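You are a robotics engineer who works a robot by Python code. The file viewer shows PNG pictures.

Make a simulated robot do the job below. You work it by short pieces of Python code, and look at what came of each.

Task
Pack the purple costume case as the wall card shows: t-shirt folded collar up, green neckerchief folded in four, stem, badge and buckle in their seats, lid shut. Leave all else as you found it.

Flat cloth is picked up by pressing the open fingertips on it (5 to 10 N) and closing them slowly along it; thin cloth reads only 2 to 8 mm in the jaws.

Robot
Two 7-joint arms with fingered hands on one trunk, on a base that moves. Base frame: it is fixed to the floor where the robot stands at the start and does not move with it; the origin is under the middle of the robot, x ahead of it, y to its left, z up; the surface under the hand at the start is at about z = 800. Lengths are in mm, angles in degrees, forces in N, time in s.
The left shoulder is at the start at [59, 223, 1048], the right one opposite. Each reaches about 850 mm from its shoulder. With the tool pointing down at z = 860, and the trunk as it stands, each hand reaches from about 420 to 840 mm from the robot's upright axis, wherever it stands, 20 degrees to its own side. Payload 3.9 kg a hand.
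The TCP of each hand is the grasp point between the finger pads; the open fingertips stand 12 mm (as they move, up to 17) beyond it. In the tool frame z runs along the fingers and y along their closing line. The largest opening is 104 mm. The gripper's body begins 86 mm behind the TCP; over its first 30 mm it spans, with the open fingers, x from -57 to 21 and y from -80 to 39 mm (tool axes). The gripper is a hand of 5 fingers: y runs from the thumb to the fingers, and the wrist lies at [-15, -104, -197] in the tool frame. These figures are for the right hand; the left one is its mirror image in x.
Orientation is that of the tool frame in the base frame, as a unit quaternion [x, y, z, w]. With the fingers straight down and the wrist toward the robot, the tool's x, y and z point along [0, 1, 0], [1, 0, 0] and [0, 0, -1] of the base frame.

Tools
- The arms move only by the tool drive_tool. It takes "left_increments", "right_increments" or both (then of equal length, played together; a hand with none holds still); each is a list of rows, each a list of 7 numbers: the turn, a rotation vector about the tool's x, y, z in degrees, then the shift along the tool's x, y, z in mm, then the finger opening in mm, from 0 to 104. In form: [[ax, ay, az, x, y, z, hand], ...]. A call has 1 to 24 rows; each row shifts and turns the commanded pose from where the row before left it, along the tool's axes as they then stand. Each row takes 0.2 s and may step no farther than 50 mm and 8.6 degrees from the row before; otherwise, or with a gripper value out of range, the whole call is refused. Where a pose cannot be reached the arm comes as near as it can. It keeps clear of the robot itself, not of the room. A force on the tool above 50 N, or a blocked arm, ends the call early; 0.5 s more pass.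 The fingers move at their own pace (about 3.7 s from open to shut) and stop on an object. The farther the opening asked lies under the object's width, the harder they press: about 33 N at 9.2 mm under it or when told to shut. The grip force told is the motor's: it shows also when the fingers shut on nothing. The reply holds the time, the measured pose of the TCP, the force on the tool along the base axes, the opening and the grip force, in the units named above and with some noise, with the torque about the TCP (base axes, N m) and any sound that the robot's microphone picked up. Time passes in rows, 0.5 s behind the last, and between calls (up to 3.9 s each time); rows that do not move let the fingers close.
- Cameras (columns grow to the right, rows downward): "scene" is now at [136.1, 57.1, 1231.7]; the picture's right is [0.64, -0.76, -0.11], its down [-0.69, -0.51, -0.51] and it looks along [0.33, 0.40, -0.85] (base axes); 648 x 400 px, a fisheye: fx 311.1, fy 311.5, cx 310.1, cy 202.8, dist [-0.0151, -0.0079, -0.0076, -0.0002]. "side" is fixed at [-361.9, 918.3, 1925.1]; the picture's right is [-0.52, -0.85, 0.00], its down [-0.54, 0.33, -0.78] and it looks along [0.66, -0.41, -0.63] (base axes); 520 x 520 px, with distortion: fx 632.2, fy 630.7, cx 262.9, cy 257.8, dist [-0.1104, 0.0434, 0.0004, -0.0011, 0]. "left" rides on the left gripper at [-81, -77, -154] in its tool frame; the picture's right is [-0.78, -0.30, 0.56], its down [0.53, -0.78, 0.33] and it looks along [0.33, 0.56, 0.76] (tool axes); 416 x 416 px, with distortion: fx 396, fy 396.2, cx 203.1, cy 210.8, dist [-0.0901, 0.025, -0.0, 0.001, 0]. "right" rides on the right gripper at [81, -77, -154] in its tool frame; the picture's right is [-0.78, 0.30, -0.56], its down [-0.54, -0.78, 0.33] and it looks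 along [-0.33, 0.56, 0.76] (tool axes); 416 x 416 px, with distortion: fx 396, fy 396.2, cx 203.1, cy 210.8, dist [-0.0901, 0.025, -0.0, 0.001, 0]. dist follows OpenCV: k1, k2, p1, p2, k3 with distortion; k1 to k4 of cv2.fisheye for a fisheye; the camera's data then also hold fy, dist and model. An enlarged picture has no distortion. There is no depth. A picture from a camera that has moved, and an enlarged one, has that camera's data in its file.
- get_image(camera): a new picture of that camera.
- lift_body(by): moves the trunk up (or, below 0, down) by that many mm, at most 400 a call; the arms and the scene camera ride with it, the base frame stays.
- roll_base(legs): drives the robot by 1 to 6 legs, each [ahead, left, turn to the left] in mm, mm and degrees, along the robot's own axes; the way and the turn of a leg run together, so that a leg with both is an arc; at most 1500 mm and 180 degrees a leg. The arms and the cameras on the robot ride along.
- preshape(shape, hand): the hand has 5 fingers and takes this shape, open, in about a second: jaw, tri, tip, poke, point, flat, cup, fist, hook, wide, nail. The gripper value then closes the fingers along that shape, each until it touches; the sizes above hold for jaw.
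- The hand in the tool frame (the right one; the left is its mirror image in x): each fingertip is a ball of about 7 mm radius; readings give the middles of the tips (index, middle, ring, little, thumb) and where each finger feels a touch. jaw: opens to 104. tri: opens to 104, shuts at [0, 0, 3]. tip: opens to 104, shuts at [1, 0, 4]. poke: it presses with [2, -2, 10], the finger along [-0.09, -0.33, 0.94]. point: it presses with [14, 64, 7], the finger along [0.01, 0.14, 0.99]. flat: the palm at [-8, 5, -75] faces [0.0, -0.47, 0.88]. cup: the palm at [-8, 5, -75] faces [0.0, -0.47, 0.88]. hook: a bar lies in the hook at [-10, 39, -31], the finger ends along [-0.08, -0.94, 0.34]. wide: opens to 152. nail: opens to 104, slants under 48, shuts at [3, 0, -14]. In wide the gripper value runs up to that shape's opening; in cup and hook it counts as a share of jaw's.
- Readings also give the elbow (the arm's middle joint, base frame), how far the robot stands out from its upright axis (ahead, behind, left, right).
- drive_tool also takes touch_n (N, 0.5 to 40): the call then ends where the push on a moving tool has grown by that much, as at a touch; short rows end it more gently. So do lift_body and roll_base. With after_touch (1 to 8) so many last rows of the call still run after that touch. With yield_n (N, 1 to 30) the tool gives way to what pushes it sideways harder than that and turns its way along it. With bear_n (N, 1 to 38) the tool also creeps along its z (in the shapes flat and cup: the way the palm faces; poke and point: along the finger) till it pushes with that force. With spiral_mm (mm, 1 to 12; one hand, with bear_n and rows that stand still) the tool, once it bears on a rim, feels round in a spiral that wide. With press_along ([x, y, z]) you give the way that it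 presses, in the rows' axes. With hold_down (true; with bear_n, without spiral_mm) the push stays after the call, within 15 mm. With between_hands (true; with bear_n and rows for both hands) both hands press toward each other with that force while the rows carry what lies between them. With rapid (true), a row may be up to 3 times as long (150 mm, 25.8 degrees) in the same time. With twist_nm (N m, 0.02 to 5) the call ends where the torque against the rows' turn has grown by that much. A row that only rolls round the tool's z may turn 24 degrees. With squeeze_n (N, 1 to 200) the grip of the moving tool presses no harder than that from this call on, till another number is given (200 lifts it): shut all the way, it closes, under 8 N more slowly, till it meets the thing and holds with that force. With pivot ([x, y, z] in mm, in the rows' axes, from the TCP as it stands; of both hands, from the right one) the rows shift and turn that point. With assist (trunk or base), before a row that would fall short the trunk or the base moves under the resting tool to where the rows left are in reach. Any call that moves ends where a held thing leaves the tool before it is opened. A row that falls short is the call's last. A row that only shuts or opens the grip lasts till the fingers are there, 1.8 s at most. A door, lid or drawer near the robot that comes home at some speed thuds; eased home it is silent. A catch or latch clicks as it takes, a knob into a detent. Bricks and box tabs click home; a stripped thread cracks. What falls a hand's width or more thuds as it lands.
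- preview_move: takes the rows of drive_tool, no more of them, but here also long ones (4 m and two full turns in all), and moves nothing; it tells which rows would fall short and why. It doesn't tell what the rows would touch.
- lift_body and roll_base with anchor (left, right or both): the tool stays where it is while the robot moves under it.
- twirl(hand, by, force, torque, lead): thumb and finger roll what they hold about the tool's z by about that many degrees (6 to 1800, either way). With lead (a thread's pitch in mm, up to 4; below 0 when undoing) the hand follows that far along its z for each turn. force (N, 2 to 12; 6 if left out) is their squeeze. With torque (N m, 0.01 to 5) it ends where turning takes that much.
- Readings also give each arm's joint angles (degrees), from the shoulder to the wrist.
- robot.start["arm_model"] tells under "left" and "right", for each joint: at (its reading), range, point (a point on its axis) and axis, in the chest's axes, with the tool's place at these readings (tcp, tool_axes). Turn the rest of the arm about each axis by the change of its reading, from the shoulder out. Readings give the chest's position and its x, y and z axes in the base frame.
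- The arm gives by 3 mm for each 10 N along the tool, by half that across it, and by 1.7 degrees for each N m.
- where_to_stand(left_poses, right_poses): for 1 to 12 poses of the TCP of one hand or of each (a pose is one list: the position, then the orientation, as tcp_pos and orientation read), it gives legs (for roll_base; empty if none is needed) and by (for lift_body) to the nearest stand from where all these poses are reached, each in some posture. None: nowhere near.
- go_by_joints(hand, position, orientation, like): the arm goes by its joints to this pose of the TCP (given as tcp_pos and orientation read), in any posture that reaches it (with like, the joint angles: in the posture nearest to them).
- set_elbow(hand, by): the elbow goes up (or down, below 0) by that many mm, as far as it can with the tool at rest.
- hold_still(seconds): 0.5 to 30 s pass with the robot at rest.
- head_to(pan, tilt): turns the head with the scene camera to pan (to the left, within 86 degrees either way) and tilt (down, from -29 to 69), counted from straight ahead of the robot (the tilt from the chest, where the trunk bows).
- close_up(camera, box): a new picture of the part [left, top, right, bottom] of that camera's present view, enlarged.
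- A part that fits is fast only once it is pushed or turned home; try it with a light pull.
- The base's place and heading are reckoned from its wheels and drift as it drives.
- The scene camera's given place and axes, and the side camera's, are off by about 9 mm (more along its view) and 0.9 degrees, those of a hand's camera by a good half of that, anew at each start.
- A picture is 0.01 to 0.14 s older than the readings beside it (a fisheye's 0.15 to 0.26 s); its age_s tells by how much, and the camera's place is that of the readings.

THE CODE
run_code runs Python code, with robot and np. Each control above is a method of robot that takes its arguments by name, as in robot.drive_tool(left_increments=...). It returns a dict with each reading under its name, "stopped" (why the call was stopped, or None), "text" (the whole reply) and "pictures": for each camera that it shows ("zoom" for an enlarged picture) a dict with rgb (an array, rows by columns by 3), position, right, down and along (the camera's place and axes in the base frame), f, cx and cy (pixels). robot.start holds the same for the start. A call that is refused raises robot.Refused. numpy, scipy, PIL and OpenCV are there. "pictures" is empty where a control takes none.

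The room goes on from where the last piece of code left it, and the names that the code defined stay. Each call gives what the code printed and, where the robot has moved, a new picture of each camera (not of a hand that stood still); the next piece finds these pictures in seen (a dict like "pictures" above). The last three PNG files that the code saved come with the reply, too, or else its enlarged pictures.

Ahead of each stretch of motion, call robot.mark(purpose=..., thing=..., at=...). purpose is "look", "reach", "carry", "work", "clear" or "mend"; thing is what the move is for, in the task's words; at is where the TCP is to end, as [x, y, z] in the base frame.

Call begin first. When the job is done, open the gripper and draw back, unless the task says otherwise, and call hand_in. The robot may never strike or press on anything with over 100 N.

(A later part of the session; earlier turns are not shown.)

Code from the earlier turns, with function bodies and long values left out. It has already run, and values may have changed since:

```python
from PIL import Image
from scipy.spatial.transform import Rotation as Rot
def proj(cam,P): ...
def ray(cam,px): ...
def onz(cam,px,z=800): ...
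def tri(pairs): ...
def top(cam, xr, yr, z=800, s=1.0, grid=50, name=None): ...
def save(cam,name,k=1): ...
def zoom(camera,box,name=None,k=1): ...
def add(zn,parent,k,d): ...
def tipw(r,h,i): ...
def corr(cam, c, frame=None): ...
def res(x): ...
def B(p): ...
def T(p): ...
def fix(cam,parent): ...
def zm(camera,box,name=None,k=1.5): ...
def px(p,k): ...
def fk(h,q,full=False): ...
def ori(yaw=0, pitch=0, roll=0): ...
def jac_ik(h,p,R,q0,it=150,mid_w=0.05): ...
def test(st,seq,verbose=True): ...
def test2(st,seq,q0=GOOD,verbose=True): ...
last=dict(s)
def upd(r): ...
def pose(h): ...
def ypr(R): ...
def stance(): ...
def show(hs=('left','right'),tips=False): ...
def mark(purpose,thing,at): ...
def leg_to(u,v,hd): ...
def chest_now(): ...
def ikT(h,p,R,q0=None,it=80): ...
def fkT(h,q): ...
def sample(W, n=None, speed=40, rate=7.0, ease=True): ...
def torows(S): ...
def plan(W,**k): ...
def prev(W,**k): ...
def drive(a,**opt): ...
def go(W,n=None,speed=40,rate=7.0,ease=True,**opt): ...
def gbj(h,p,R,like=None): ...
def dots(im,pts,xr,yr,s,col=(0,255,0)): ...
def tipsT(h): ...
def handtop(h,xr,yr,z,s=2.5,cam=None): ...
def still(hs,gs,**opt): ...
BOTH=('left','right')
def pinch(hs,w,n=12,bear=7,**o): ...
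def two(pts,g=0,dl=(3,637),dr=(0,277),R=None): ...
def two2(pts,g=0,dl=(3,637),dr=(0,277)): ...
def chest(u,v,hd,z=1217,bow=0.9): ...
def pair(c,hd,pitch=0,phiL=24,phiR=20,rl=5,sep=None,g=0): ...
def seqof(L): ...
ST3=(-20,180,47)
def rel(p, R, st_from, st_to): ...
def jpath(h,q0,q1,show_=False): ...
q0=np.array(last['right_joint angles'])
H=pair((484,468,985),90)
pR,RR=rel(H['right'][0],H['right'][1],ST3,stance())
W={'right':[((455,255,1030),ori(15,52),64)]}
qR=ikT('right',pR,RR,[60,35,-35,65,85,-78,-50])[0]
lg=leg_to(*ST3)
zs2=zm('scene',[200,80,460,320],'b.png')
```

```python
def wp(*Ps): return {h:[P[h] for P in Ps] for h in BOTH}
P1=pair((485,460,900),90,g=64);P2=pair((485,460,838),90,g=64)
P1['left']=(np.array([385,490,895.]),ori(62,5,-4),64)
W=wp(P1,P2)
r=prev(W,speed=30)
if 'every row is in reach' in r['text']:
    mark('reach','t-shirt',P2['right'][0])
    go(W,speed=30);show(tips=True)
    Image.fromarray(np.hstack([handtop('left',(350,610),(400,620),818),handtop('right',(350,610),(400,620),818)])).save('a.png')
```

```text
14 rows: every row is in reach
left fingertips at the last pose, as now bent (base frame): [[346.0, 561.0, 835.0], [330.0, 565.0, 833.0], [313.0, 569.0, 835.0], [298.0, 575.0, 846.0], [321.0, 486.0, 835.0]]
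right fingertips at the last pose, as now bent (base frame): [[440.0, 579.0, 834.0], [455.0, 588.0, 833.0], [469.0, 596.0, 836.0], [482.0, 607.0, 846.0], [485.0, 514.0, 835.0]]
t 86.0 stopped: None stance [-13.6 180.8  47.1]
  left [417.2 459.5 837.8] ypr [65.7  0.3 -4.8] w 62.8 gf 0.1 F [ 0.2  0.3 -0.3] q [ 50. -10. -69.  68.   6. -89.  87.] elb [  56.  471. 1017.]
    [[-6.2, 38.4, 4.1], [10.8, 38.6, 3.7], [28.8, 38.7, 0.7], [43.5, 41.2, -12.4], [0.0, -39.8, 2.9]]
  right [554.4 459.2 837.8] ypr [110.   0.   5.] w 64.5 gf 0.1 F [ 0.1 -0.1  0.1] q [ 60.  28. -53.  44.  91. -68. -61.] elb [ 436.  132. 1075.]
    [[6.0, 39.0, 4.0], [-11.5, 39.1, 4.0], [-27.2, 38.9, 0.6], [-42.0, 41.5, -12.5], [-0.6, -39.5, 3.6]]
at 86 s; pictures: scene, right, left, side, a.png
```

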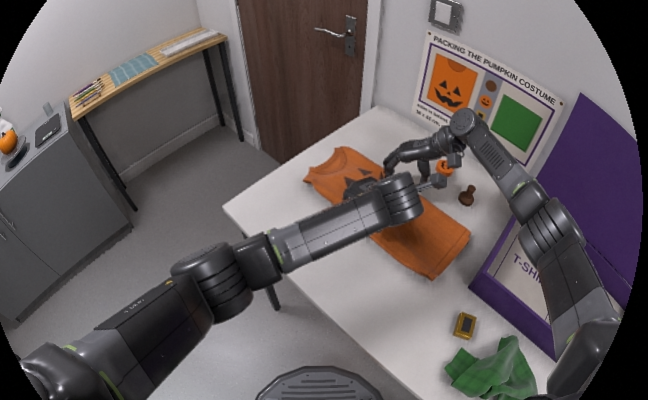

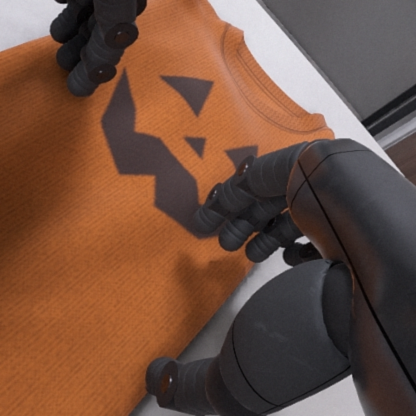

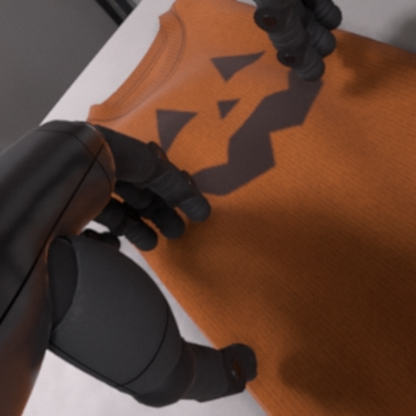

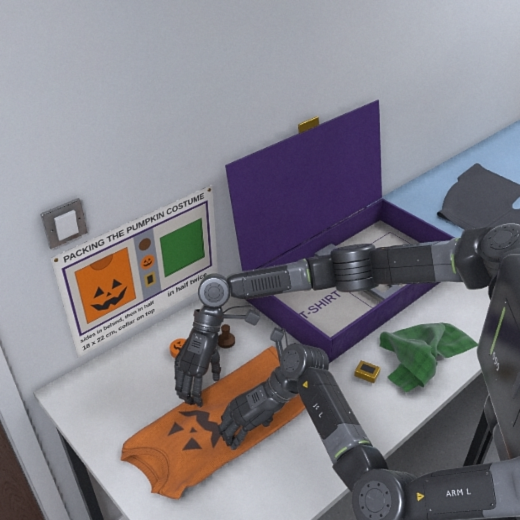

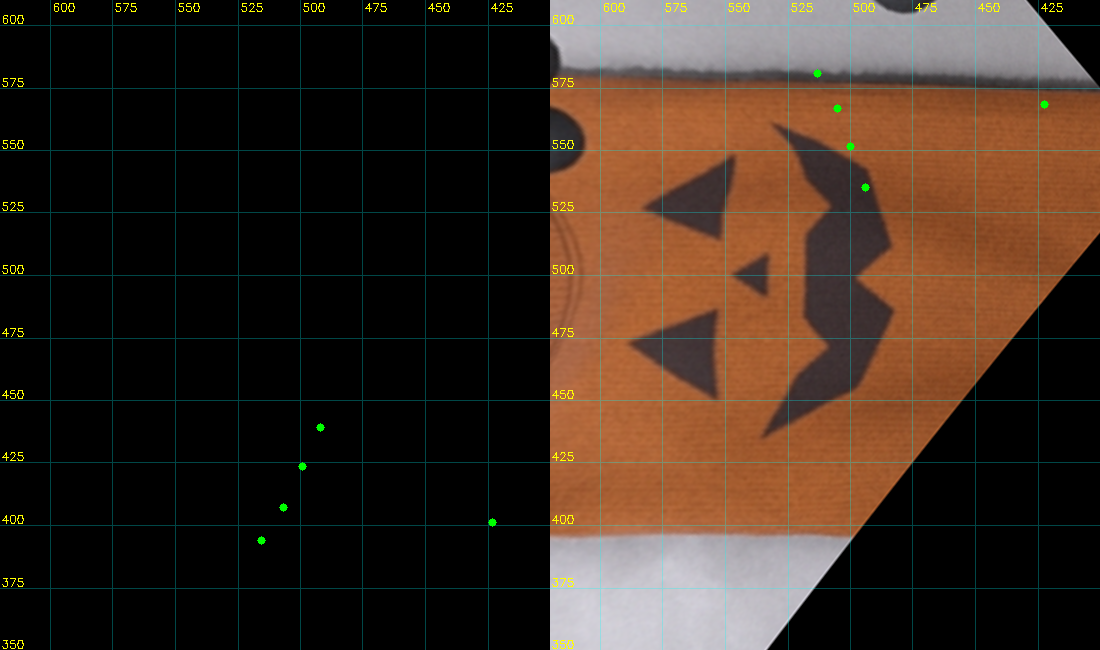

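```python
def img(c): return robot.get_image(camera=c)['pictures'][c]
def handtop(h,xr,yr,z,s=2.5):
    im=top(fix(img(h),h),xr,yr,z=z,s=s,grid=25 if s>2 else 50);return dots(im,tipsT(h),xr,yr,s)
Image.fromarray(np.hstack([handtop('left',(350,610),(380,600),816),handtop('right',(350,610),(380,600),816)])).save('a.png')
zm('side',[180,260,330,410],'b.png',2);
```

```text
at 86 s; pictures: a.png, b.png
```

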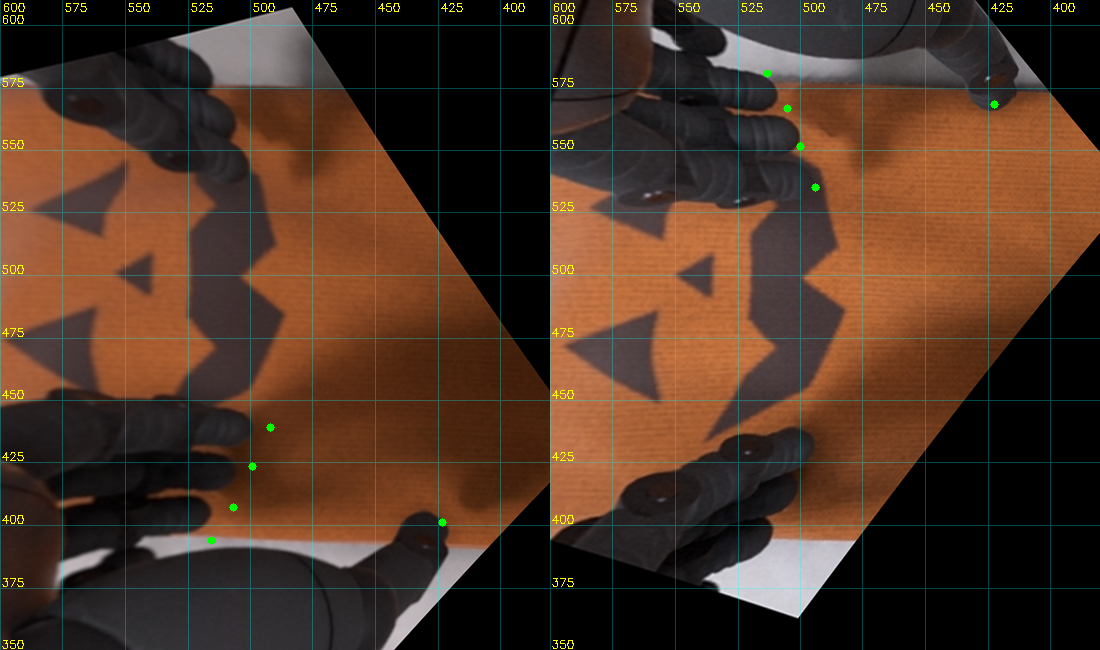

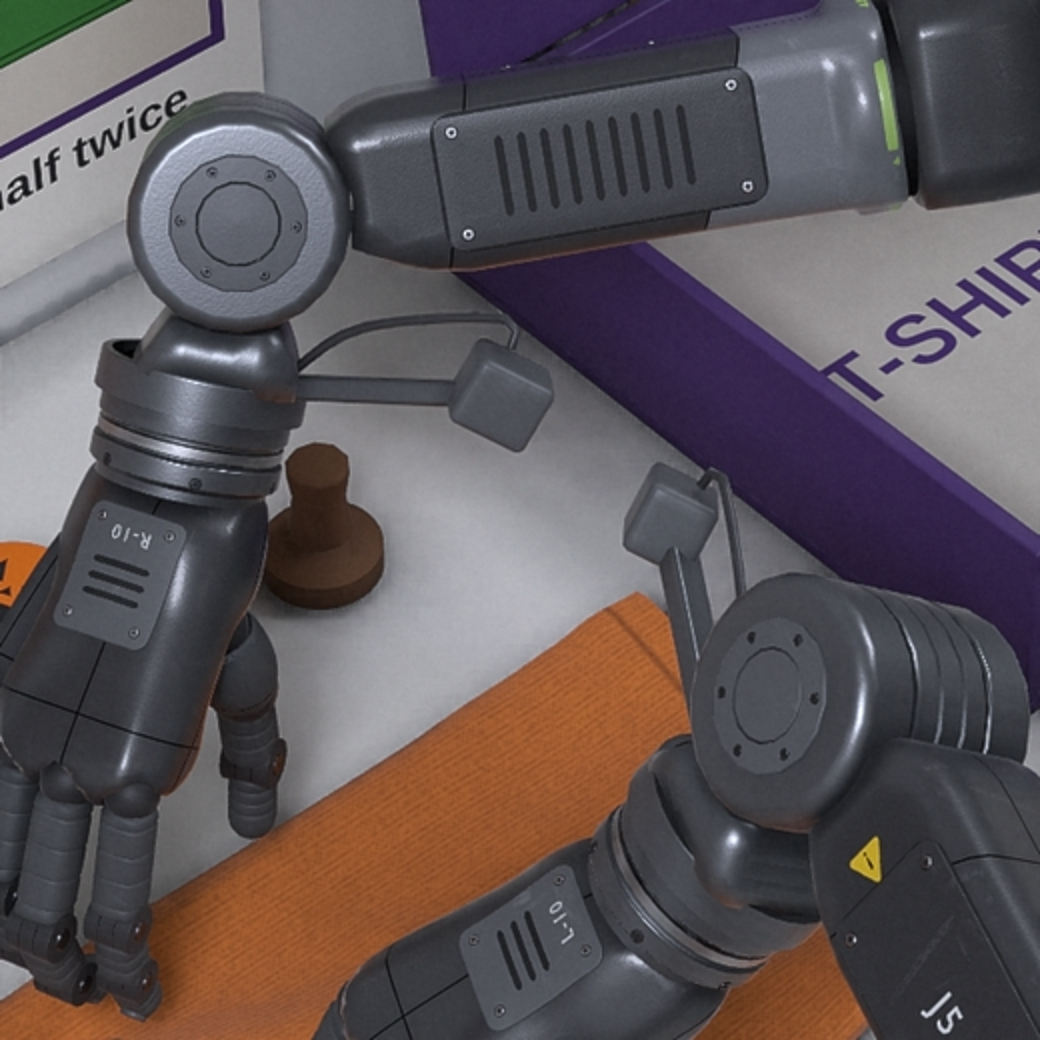

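```python
SEP=128
def pair(c,hd,pitch=0,phiL=17,phiR=16,rl=7,sep=None,g=0):
    sep=SEP if sep is None else sep
    c=np.array(c,float);l=Rot.from_euler('z',hd,degrees=True).apply([0,sep/2,0])
    Rc=Rot.from_euler('z',hd,degrees=True)*Rot.from_euler('y',-pitch,degrees=True)
    return {'left':(c+l,Rc*ori(-phiL,0,-rl),g),'right':(c-l,Rc*ori(phiR,0,rl),g)}
P=pair((483,460,825),90,g=62)
print([P[h][0]+P[h][1].apply([81*sx,-77,-154]) for h,sx in(('left',-1),('right',1))])
W=wp(P)
r=robot.preview_move(**plan(W,n=4));print(r['text'][:200])
if 'every row is in reach' in r['text']:
    mark('work','t-shirt',(547,460,816))
    go(W,n=4);show()
    still(BOTH,[62]*6+list(np.linspace(62,0,15))[1:]+[0,0],bear_n=8);show(tips=True)
    zm('side',[130,330,330,510],'b.png',2);
```

```text
[array([455.4, 368.3, 987.7]), array([509. , 369. , 987.7])]
every row is in reach
left fingertips at the last pose, as now bent (base frame): [[344.0, 563.0, 822.0], [327.0, 565.0, 820.0], [310.0, 567.0, 821.0], [294.0, 571.0, 832.0], [328.0, 486.0, 822.0]]
ri
t 87.3 stopped: None stance [-13.6 180.8  47.1]
  left [418.5 460.1 825.1] ypr [73.3 -0.2 -6.9] w 62.2 gf 0.0 F [ 0.2  0.3 -0.1] q [ 53. -11. -75.  64.  10. -89.  98.] elb [  63.  473. 1028.]
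  right [546.6 460.7 824.6] ypr [106.3  -0.1   6.8] w 63.1 gf 0.0 F [ 0.  -0.4  0.4] q [ 58.  28. -53.  45.  90. -66. -57.] elb [ 432.  130. 1068.]
t 94.1 stopped: None stance [-13.6 180.8  47.1]
  left [421.7 460.1 814.6] ypr [73.1  0.3 -7. ] w 6.8 gf 32.9 F [1.7 1.7 8. ] q [ 52. -12. -75.  61.   9. -86.  98.] elb [  66.  466. 1026.]
    [[-5.5, 12.4, 3.8], [11.0, 10.8, 2.6], [27.4, 6.2, 0.2], [42.8, 6.9, -11.9], [-3.4, -2.5, -1.1]]
  right [544.  461.9 815.5] ypr [106.3   0.6   7. ] w 7.5 gf 33.0 F [-1.3  1.2  9.3] q [ 58.  27. -52.  43.  91. -65. -59.] elb [ 428.  135. 1064.]
    [[5.6, 15.1, 4.8], [-10.1, 11.5, 2.4], [-27.7, 7.4, 0.0], [-42.3, 8.5, -11.9], [3.8, -1.4, -0.7]]
at 94 s; pictures: scene, right, left, side, b.png
```

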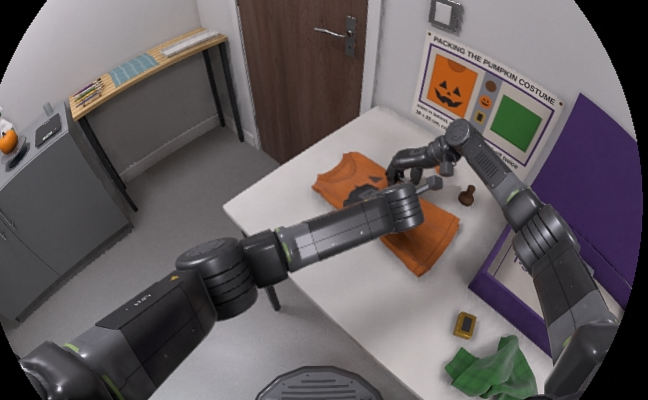

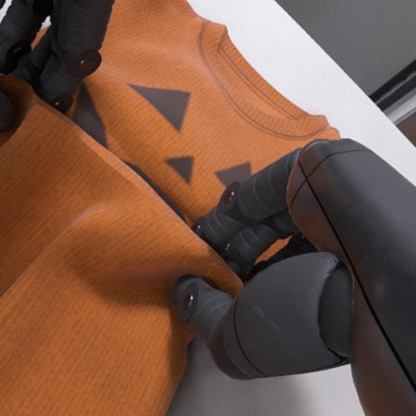

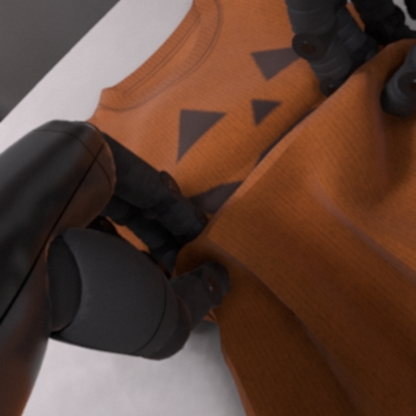

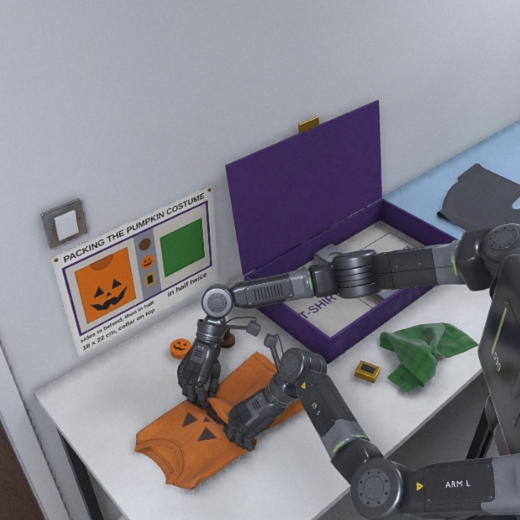

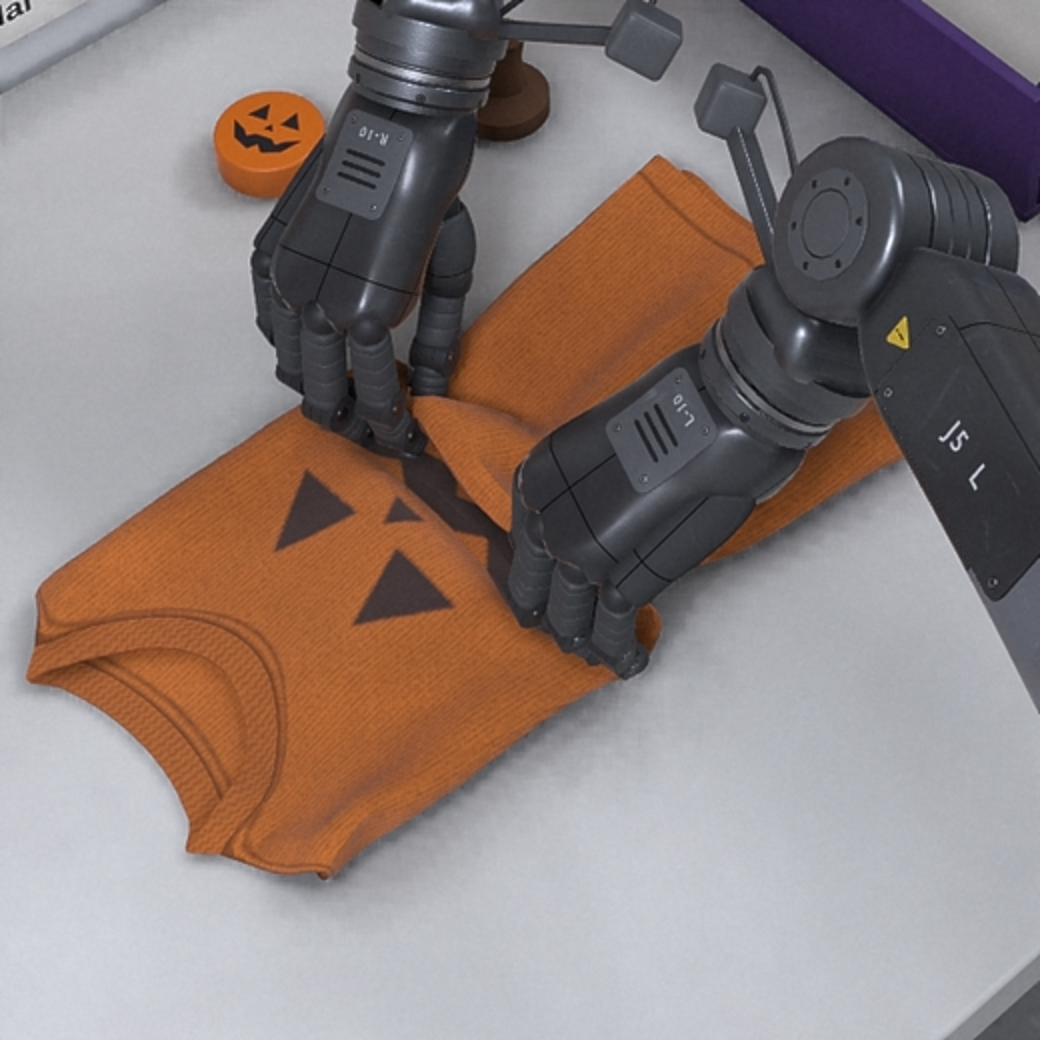

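```python
def shifted(d,pitch=0,yaw=0,base=None,g=0):
    # move the present pair of hands rigidly: shift of the midpoint, turn about the vertical, pitch about the line between them
    b=base or {h:pose(h) for h in BOTH};c=(b['left'][0]+b['right'][0])/2
    ax=b['left'][0]-b['right'][0];ax[2]=0;ax/=np.linalg.norm(ax)
    Q=Rot.from_euler('z',yaw,degrees=True)*Rot.from_rotvec(-ax*np.radians(pitch))
    return {h:(c+np.array(d,float)+Q.apply(b[h][0]-c),Q*b[h][1],g) for h in BOTH}
W=wp(shifted((0,0,60)),shifted((0,0,150),4),shifted((0,0,235),8))
r=robot.preview_move(**plan(W,speed=15));print(r['text'][:200])
if 'every row is in reach' in r['text']:
    mark('work','t-shirt',W['right'][-1][0])
    go(W,speed=15);show(tips=True)
    zm('side',[130,250,330,480],'b.png',2);zm('scene',[290,100,490,300],'a.png')
```

```text
every row is in reach
left fingertips at the last pose, as now bent (base frame): [[341.0, 540.0, 1043.0], [325.0, 539.0, 1042.0], [308.0, 537.0, 1042.0], [291.0, 538.0, 1054.0], [337.0, 525.0, 1046.0
t 99.3 stopped: None stance [-13.6 180.8  47.1]
  left [ 421.3  461.3 1044.4] ypr [73.   7.1 -4.7] w 1.3 gf 33.4 F [ 0.2  0.4 -0.6] q [  91.  -10.  -88.   76.   46. -103.  108.] elb [ 104.  523. 1219.]
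    [[-4.7, 13.9, 5.1], [10.3, 9.2, 5.1], [27.9, 3.4, 0.8], [43.6, 4.0, -12.2], [-2.8, -1.5, 1.2]]
  right [ 543.3  462.1 1046. ] ypr [106.2   7.8   4.8] w 5.8 gf 33.1 F [-0.1 -0.2 -0.2] q [ 70.  38. -46.  68.  93. -78. -38.] elb [ 468.   93. 1133.]
    [[7.4, 14.0, 4.5], [-10.7, 9.9, 4.1], [-27.7, 4.2, -0.2], [-43.2, 6.3, -12.2], [5.1, -1.0, -0.9]]
at 100 s; pictures: scene, right, left, side, b.png, a.png
```

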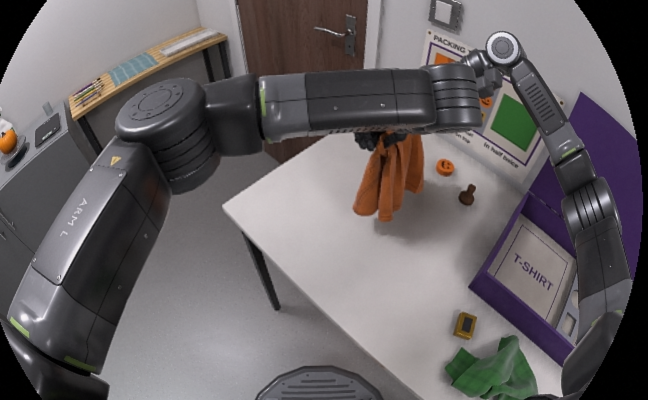

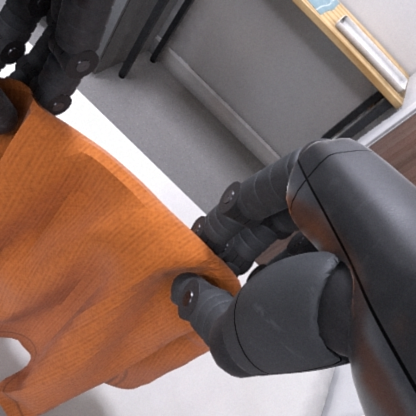

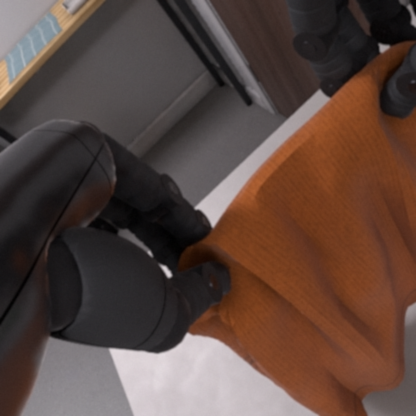

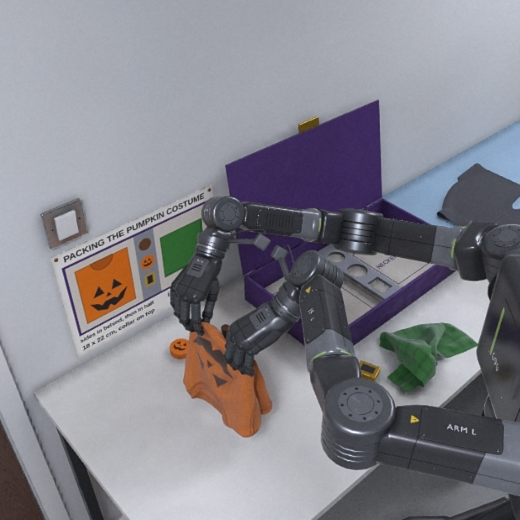

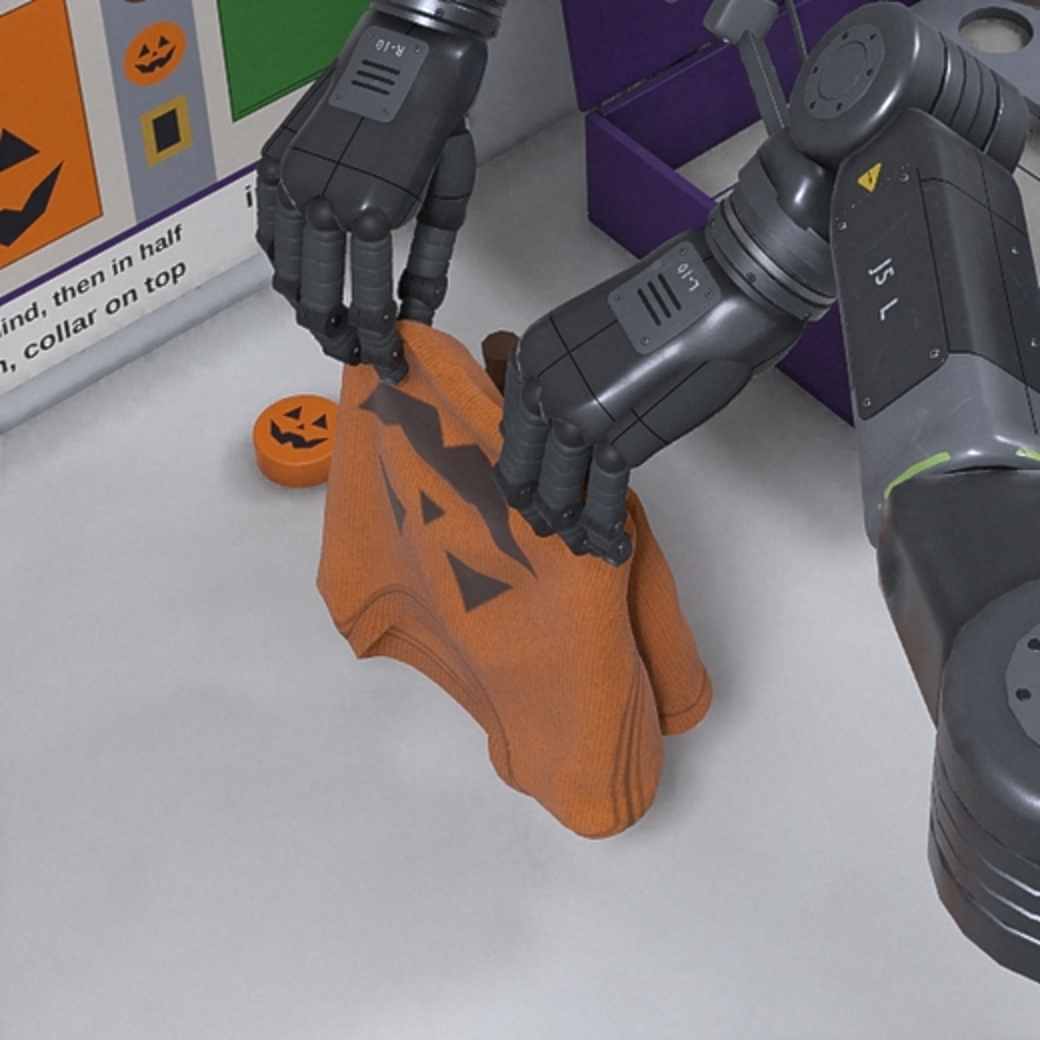

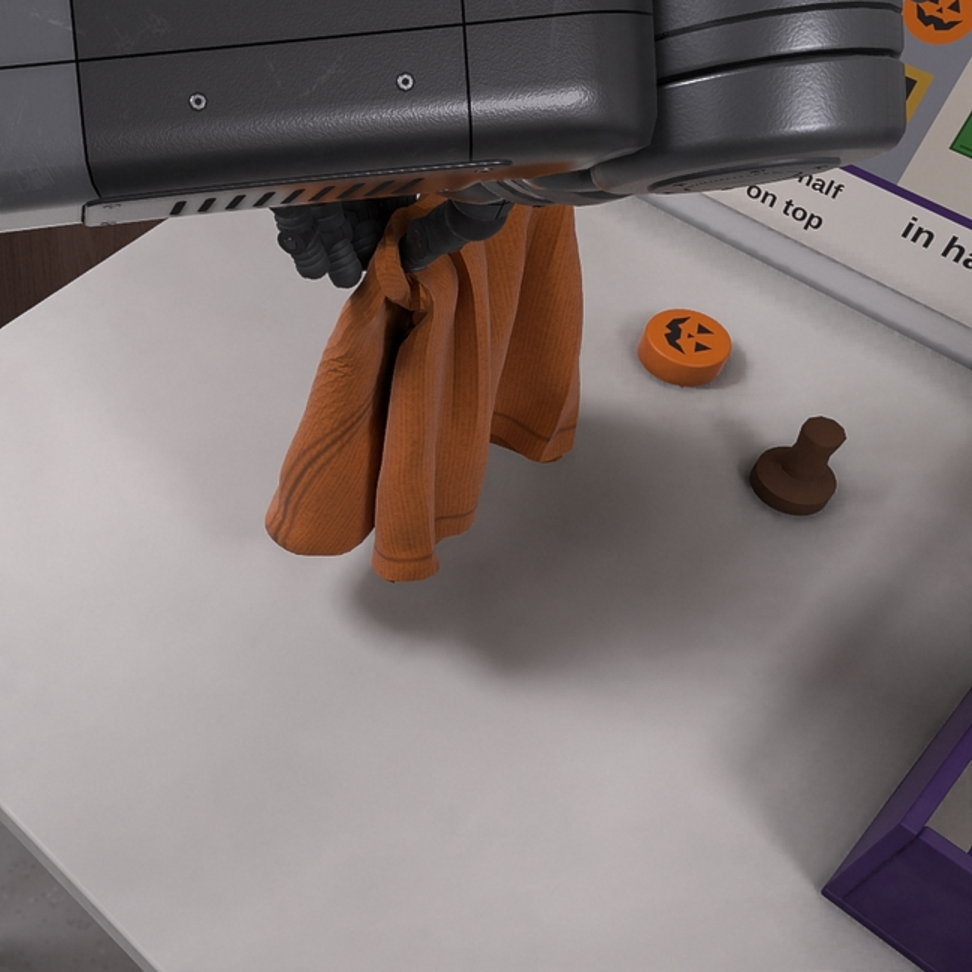

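```python
st=stance();tgt=np.array([st[0],st[1],0])+Rot.from_euler('z',st[2],degrees=True).apply([565,-38,1118])
c=(pose('left')[0]+pose('right')[0])/2
yaw=st[2]-89.6
W=wp(shifted((tgt-c)*np.array([.3,.3,.7]),3,yaw*.35),shifted(tgt-c,6,yaw))
r=robot.preview_move(**plan(W,n=18));print(r['text'][:200])
if 'every row is in reach' in r['text']:
    mark('carry','t-shirt',(545,0,1118))
    go(W,n=18);show()
    zs2=zm('scene',[220,60,440,280],'a.png');zd=zm('side',[100,250,330,480],'b.png',2)
```

```text
every row is in reach
left fingertips at the last pose, as now bent (base frame): [[256.0, 667.0, 1117.0], [242.0, 676.0, 1116.0], [227.0, 684.0, 1117.0], [215.0, 695.0, 1129.0], [243.0, 658.0, 1117.0
t 104.3 stopped: None stance [-13.6 180.8  47.1]
  left [ 352.3  609.8 1118.3] ypr [30.2 13.3 -2.7] w 1.1 gf 33.2 F [ 0.3 -0.1 -0.5] q [ 96.  29. -84.  98.  55. -66.  60.] elb [ -72.  655. 1247.]
  right [ 444.7  527.7 1117.4] ypr [64.  13.4  3.1] w 5.4 gf 33.2 F [-0.  -0.2 -0.1] q [ 74.  34. -55. 102.  49. -76.  41.] elb [ 466.  119. 1151.]
at 105 s; pictures: scene, right, left, side, a.png, b.png
```

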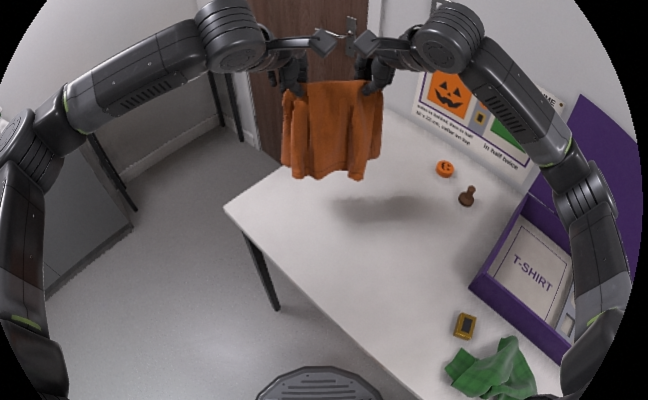

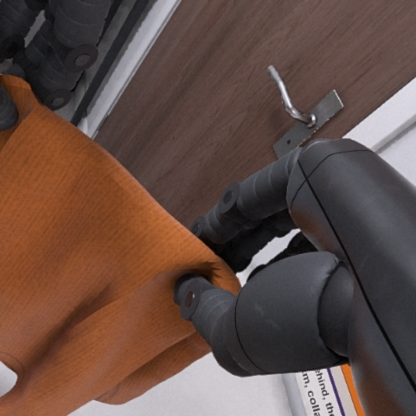

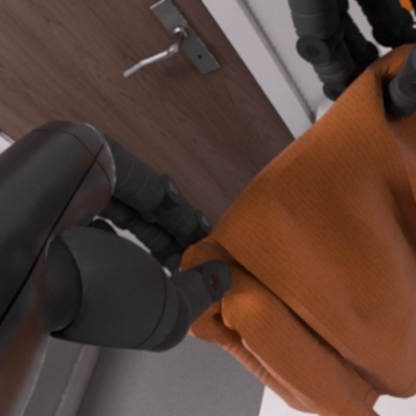

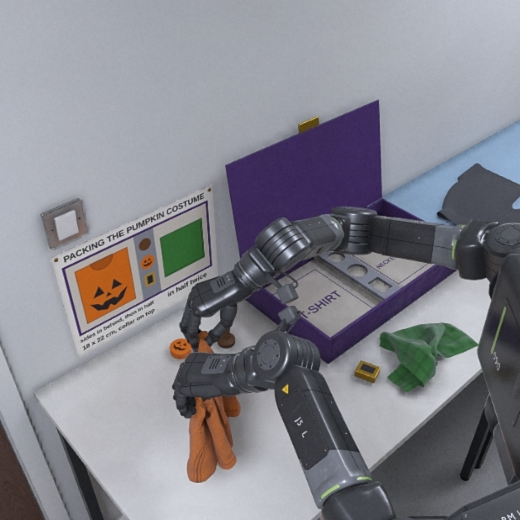

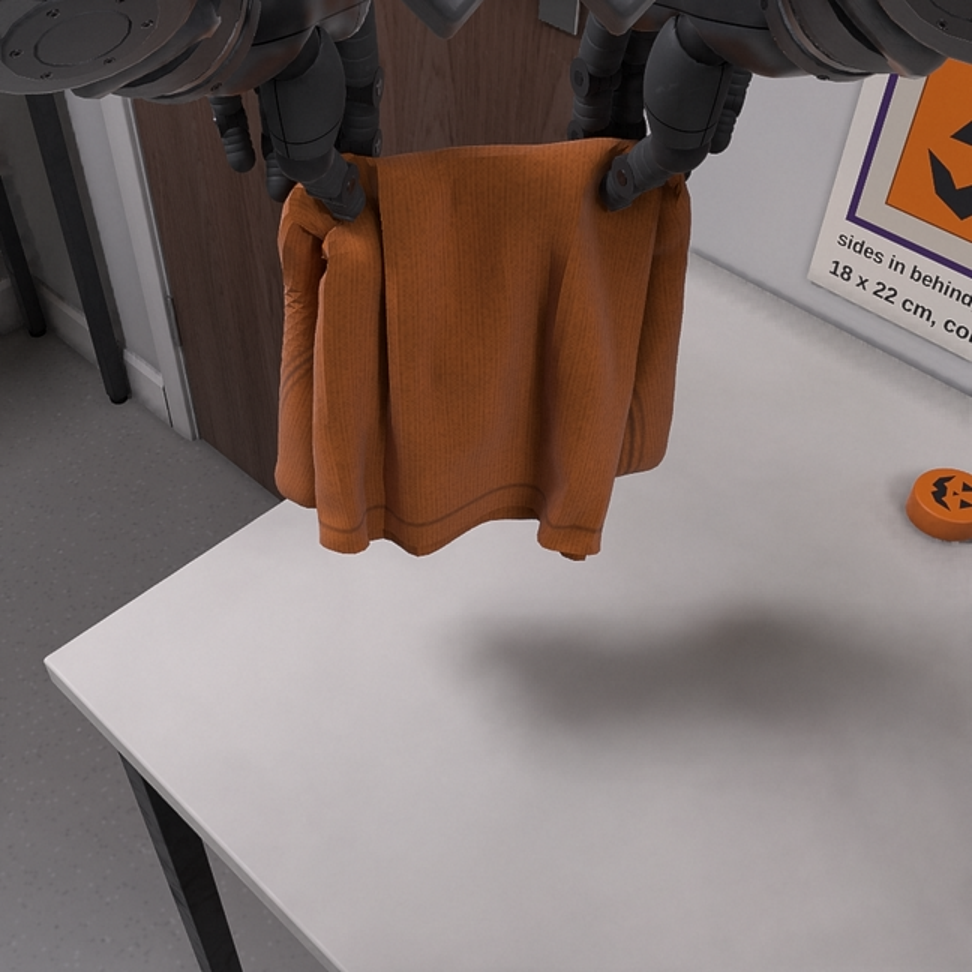

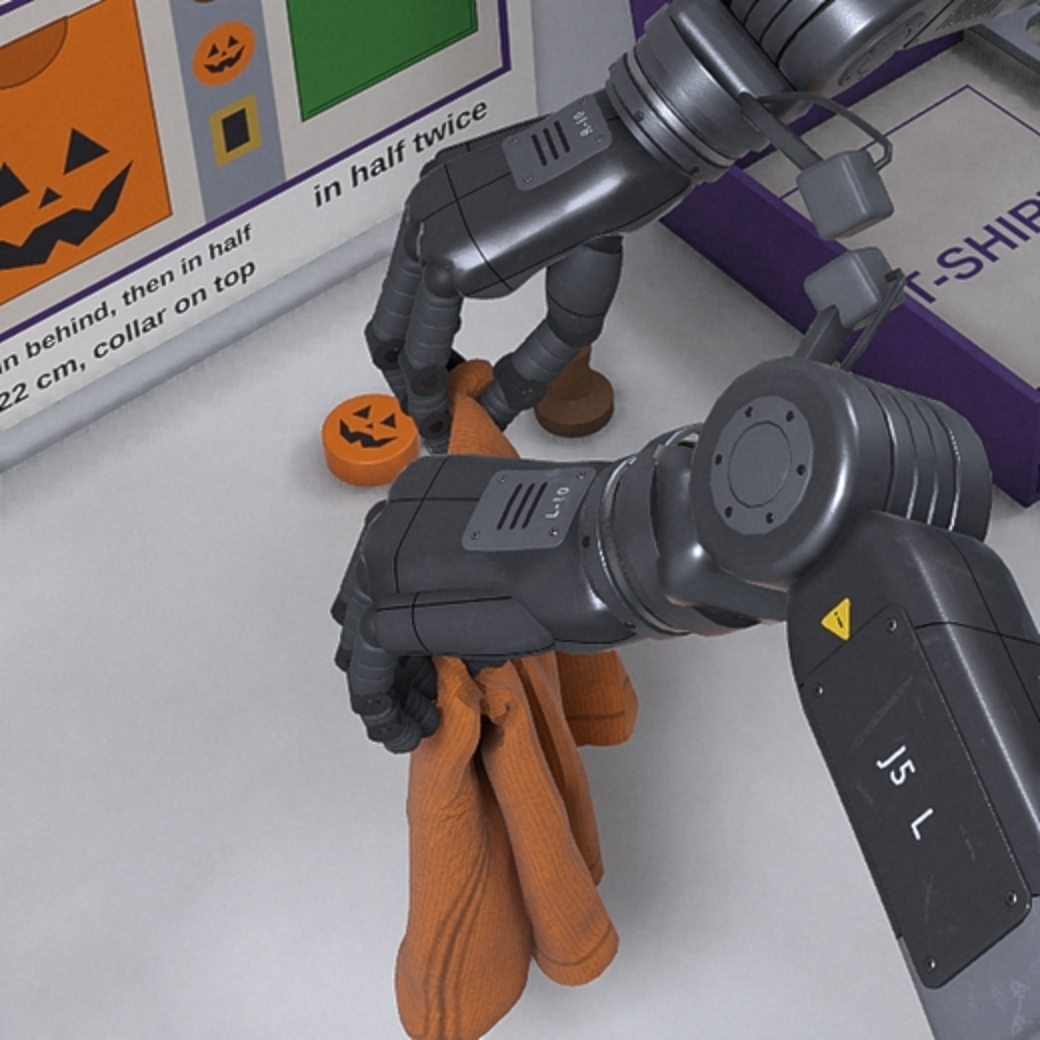

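```python
print('hem',tri([(zs2,px((343,553),1.5)),(zd,px((577,985),2))]),tri([(zs2,px((575,555),1.5)),(zd,px((612,745),2))]))
lg=leg_to(-20,100,0);print(lg)
upd(robot.roll_base(legs=[lg]));show()
zs2=zm('scene',[200,50,460,310],'a.png');zd=zm('side',[210,130,420,380],'b.png',2);top(zs2,(400,800),(-400,250),z=883,s=1.5,name='c.png');
```

```text
hem (array([320.1, 589.8, 931.4]), [3.0, 3.0]) (array([404.2, 503.2, 929.1]), [5.5, 5.5])
[-39.24159807477095, -73.58064015738219, -47.1]
t 107.2 stopped: None stance [-25.6 100.3   0.3]
  left [ 542.   129.4 1118.1] ypr [-16.2  13.3  -2.7] w 0.9 gf 33.2 F [ 0.1 -0.3 -0.5] q [ 96.  29. -84.  98.  55. -66.  60.] elb [ 281.  467. 1247.]
  right [ 546.1    6.1 1117.4] ypr [17.6 13.4  3.2] w 5.1 gf 33.2 F [-0.2  0.  -0.3] q [ 74.  34. -55. 102.  49. -76.  40.] elb [ 264. -292. 1151.]
at 108 s; pictures: scene, right, left, side, a.png, b.png, c.png
```

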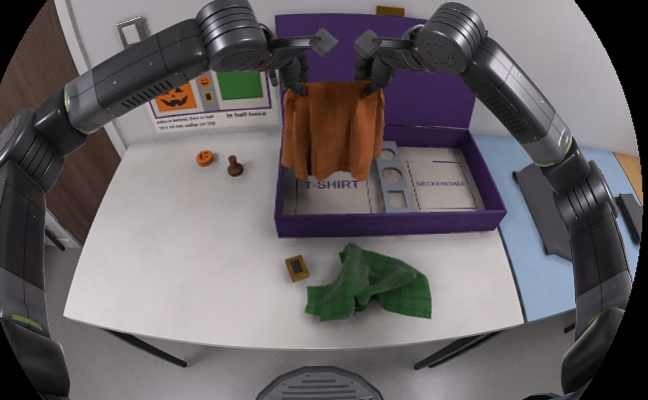

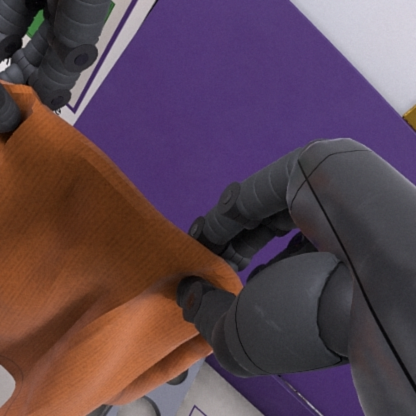

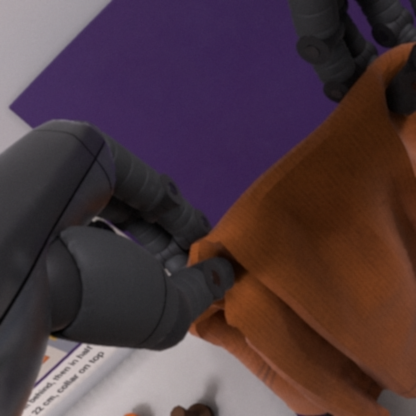

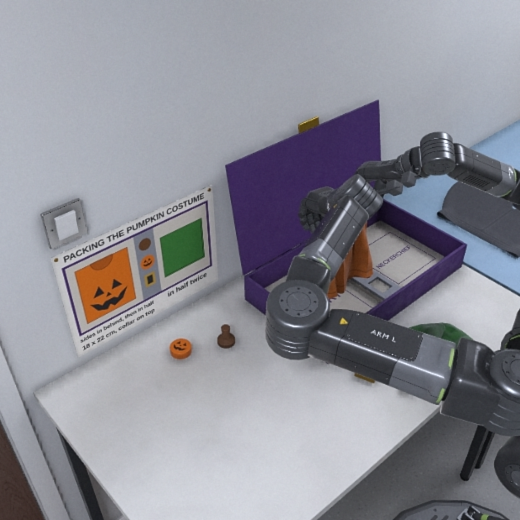

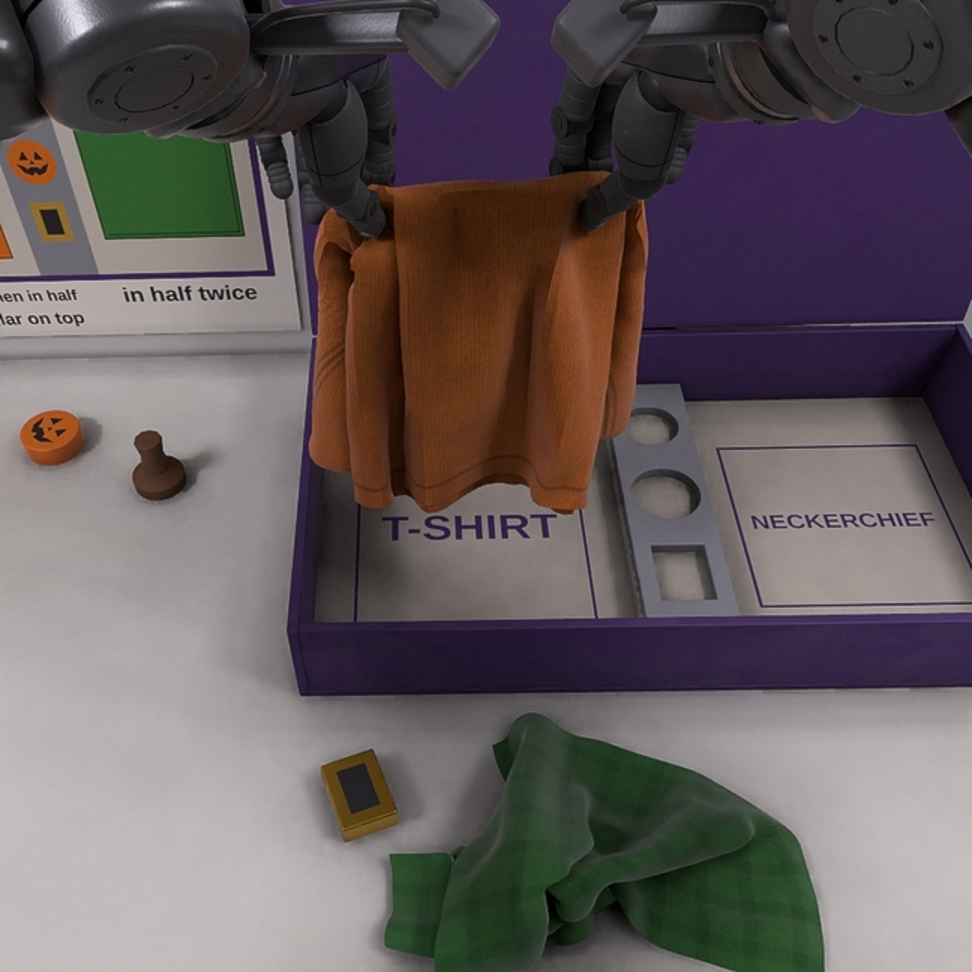

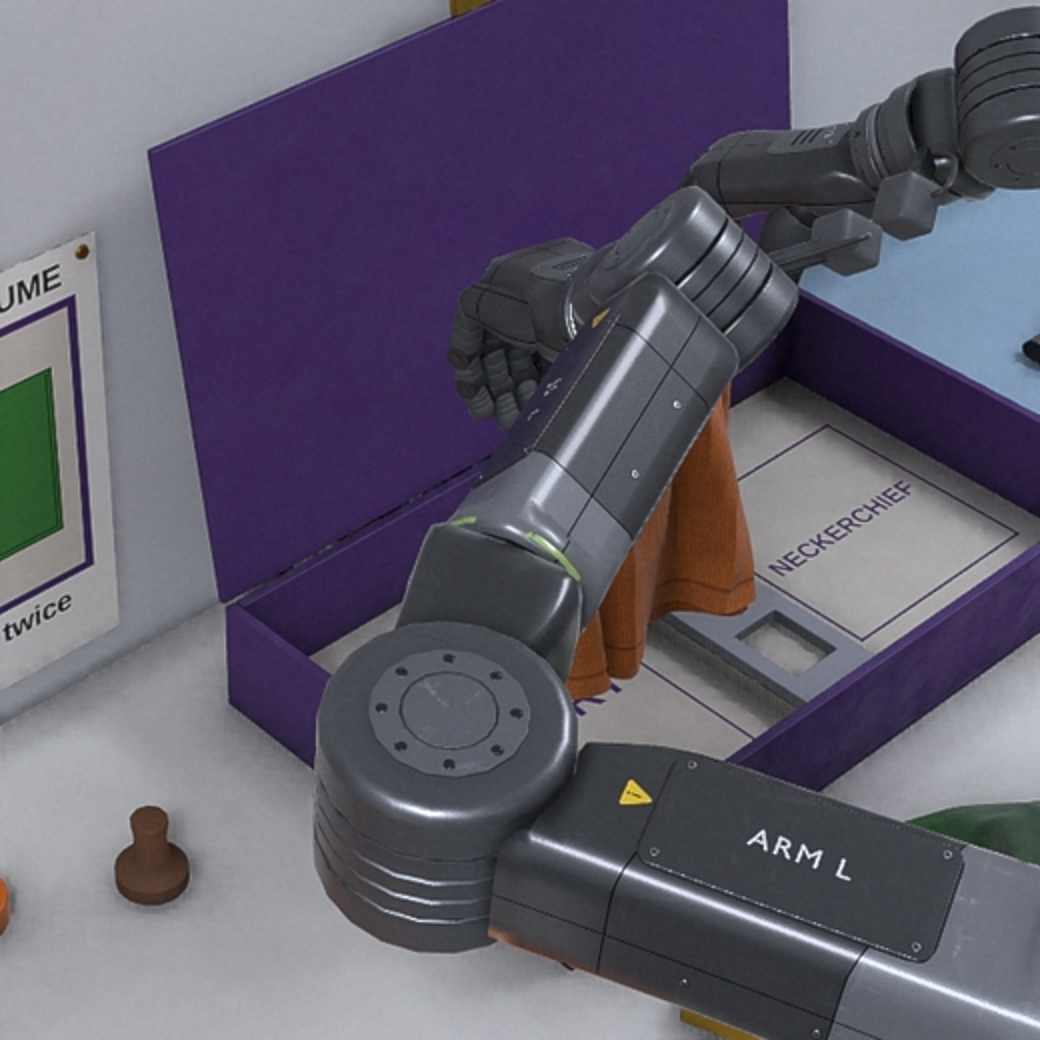

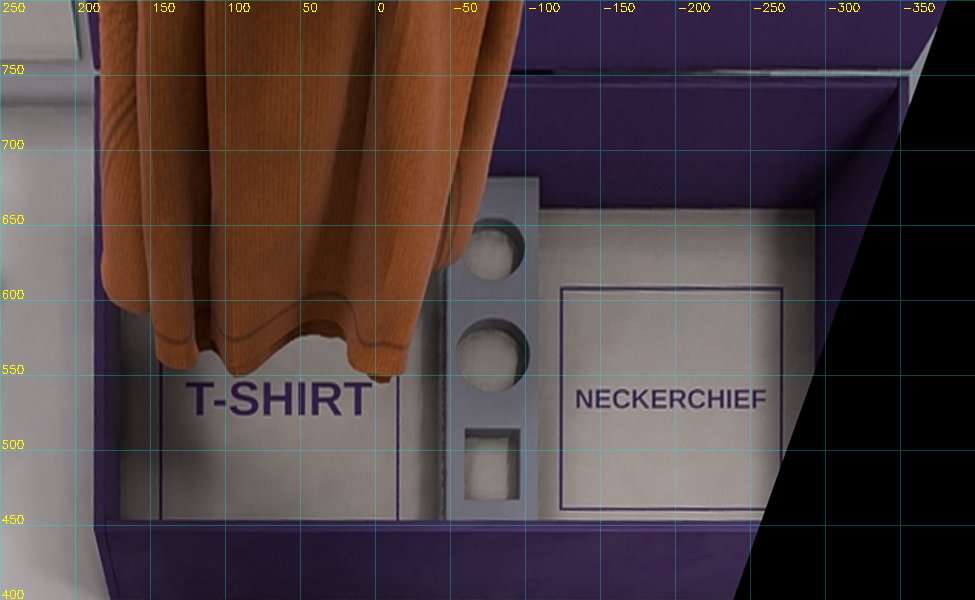

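```python
base0={h:pose(h) for h in BOTH};c0=(base0['left'][0]+base0['right'][0])/2
def at(u,v,z,dp,spread=0,g=0):
    P=shifted(np.array([u,v,z])-c0,dp,-1.5,base0,g)
    P['right']=(P['right'][0]+[0,-spread/2,0],P['right'][1],g);P['left']=(P['left'][0]+[0,spread/2,0],P['left'][1],g)
    return P
W=wp(at(645,60,1108,0,2),at(698,58,1062,0,4),at(712,58,1018,0,5))
W2=wp(at(698,58,998,0,5),at(650,58,972,-2,5),at(582,58,924,-5,5),at(534,58,880,-8,5),at(514,58,859,-10,5))
Wall={h:W[h]+W2[h] for h in BOTH}
r=prev(Wall,speed=20)
if 'every row is in reach' in r['text']:
    mark('carry','t-shirt',(514,-6,859))
    go(W,speed=16);show()
    zs2=zm('scene',[230,50,430,250],'a.png');zd=zm('side',[210,130,420,380],'b.png',2)
```

```text
27 rows: every row is in reach
left fingertips at the last pose, as now bent (base frame): [[498.0, 201.0, 856.0], [493.0, 218.0, 855.0], [490.0, 235.0, 856.0], [493.0, 252.0, 867.0], [483.0, 203.0, 860.0]]
right fingertips at the last pose, as now bent (base frame): [[518.0, 96.0, 856.0], [523.0, 79.0, 854.0], [525.0, 59.0, 856.0], [532.0, 45.0, 867.0], [506.0, 83.0, 860.0]]
t 113.1 stopped: None stance [-25.6 100.3   0.4]
  left [ 711.2  121.1 1018.8] ypr [-17.9  13.4  -2.4] w 0.9 gf 32.6 F [ 0.4 -1.  -0.7] q [ 85.   6. -82.  42.  64. -42.  24.] elb [ 313.  343. 1190.]
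  right [ 712.8   -7.1 1017.5] ypr [16.1 13.6  3.1] w 5.1 gf 32.3 F [-0.1  1.1  0.2] q [ 74.  16. -56.  51.  50. -50.  14.] elb [ 301. -194. 1140.]
at 114 s; pictures: scene, right, left, side, a.png, b.png
```

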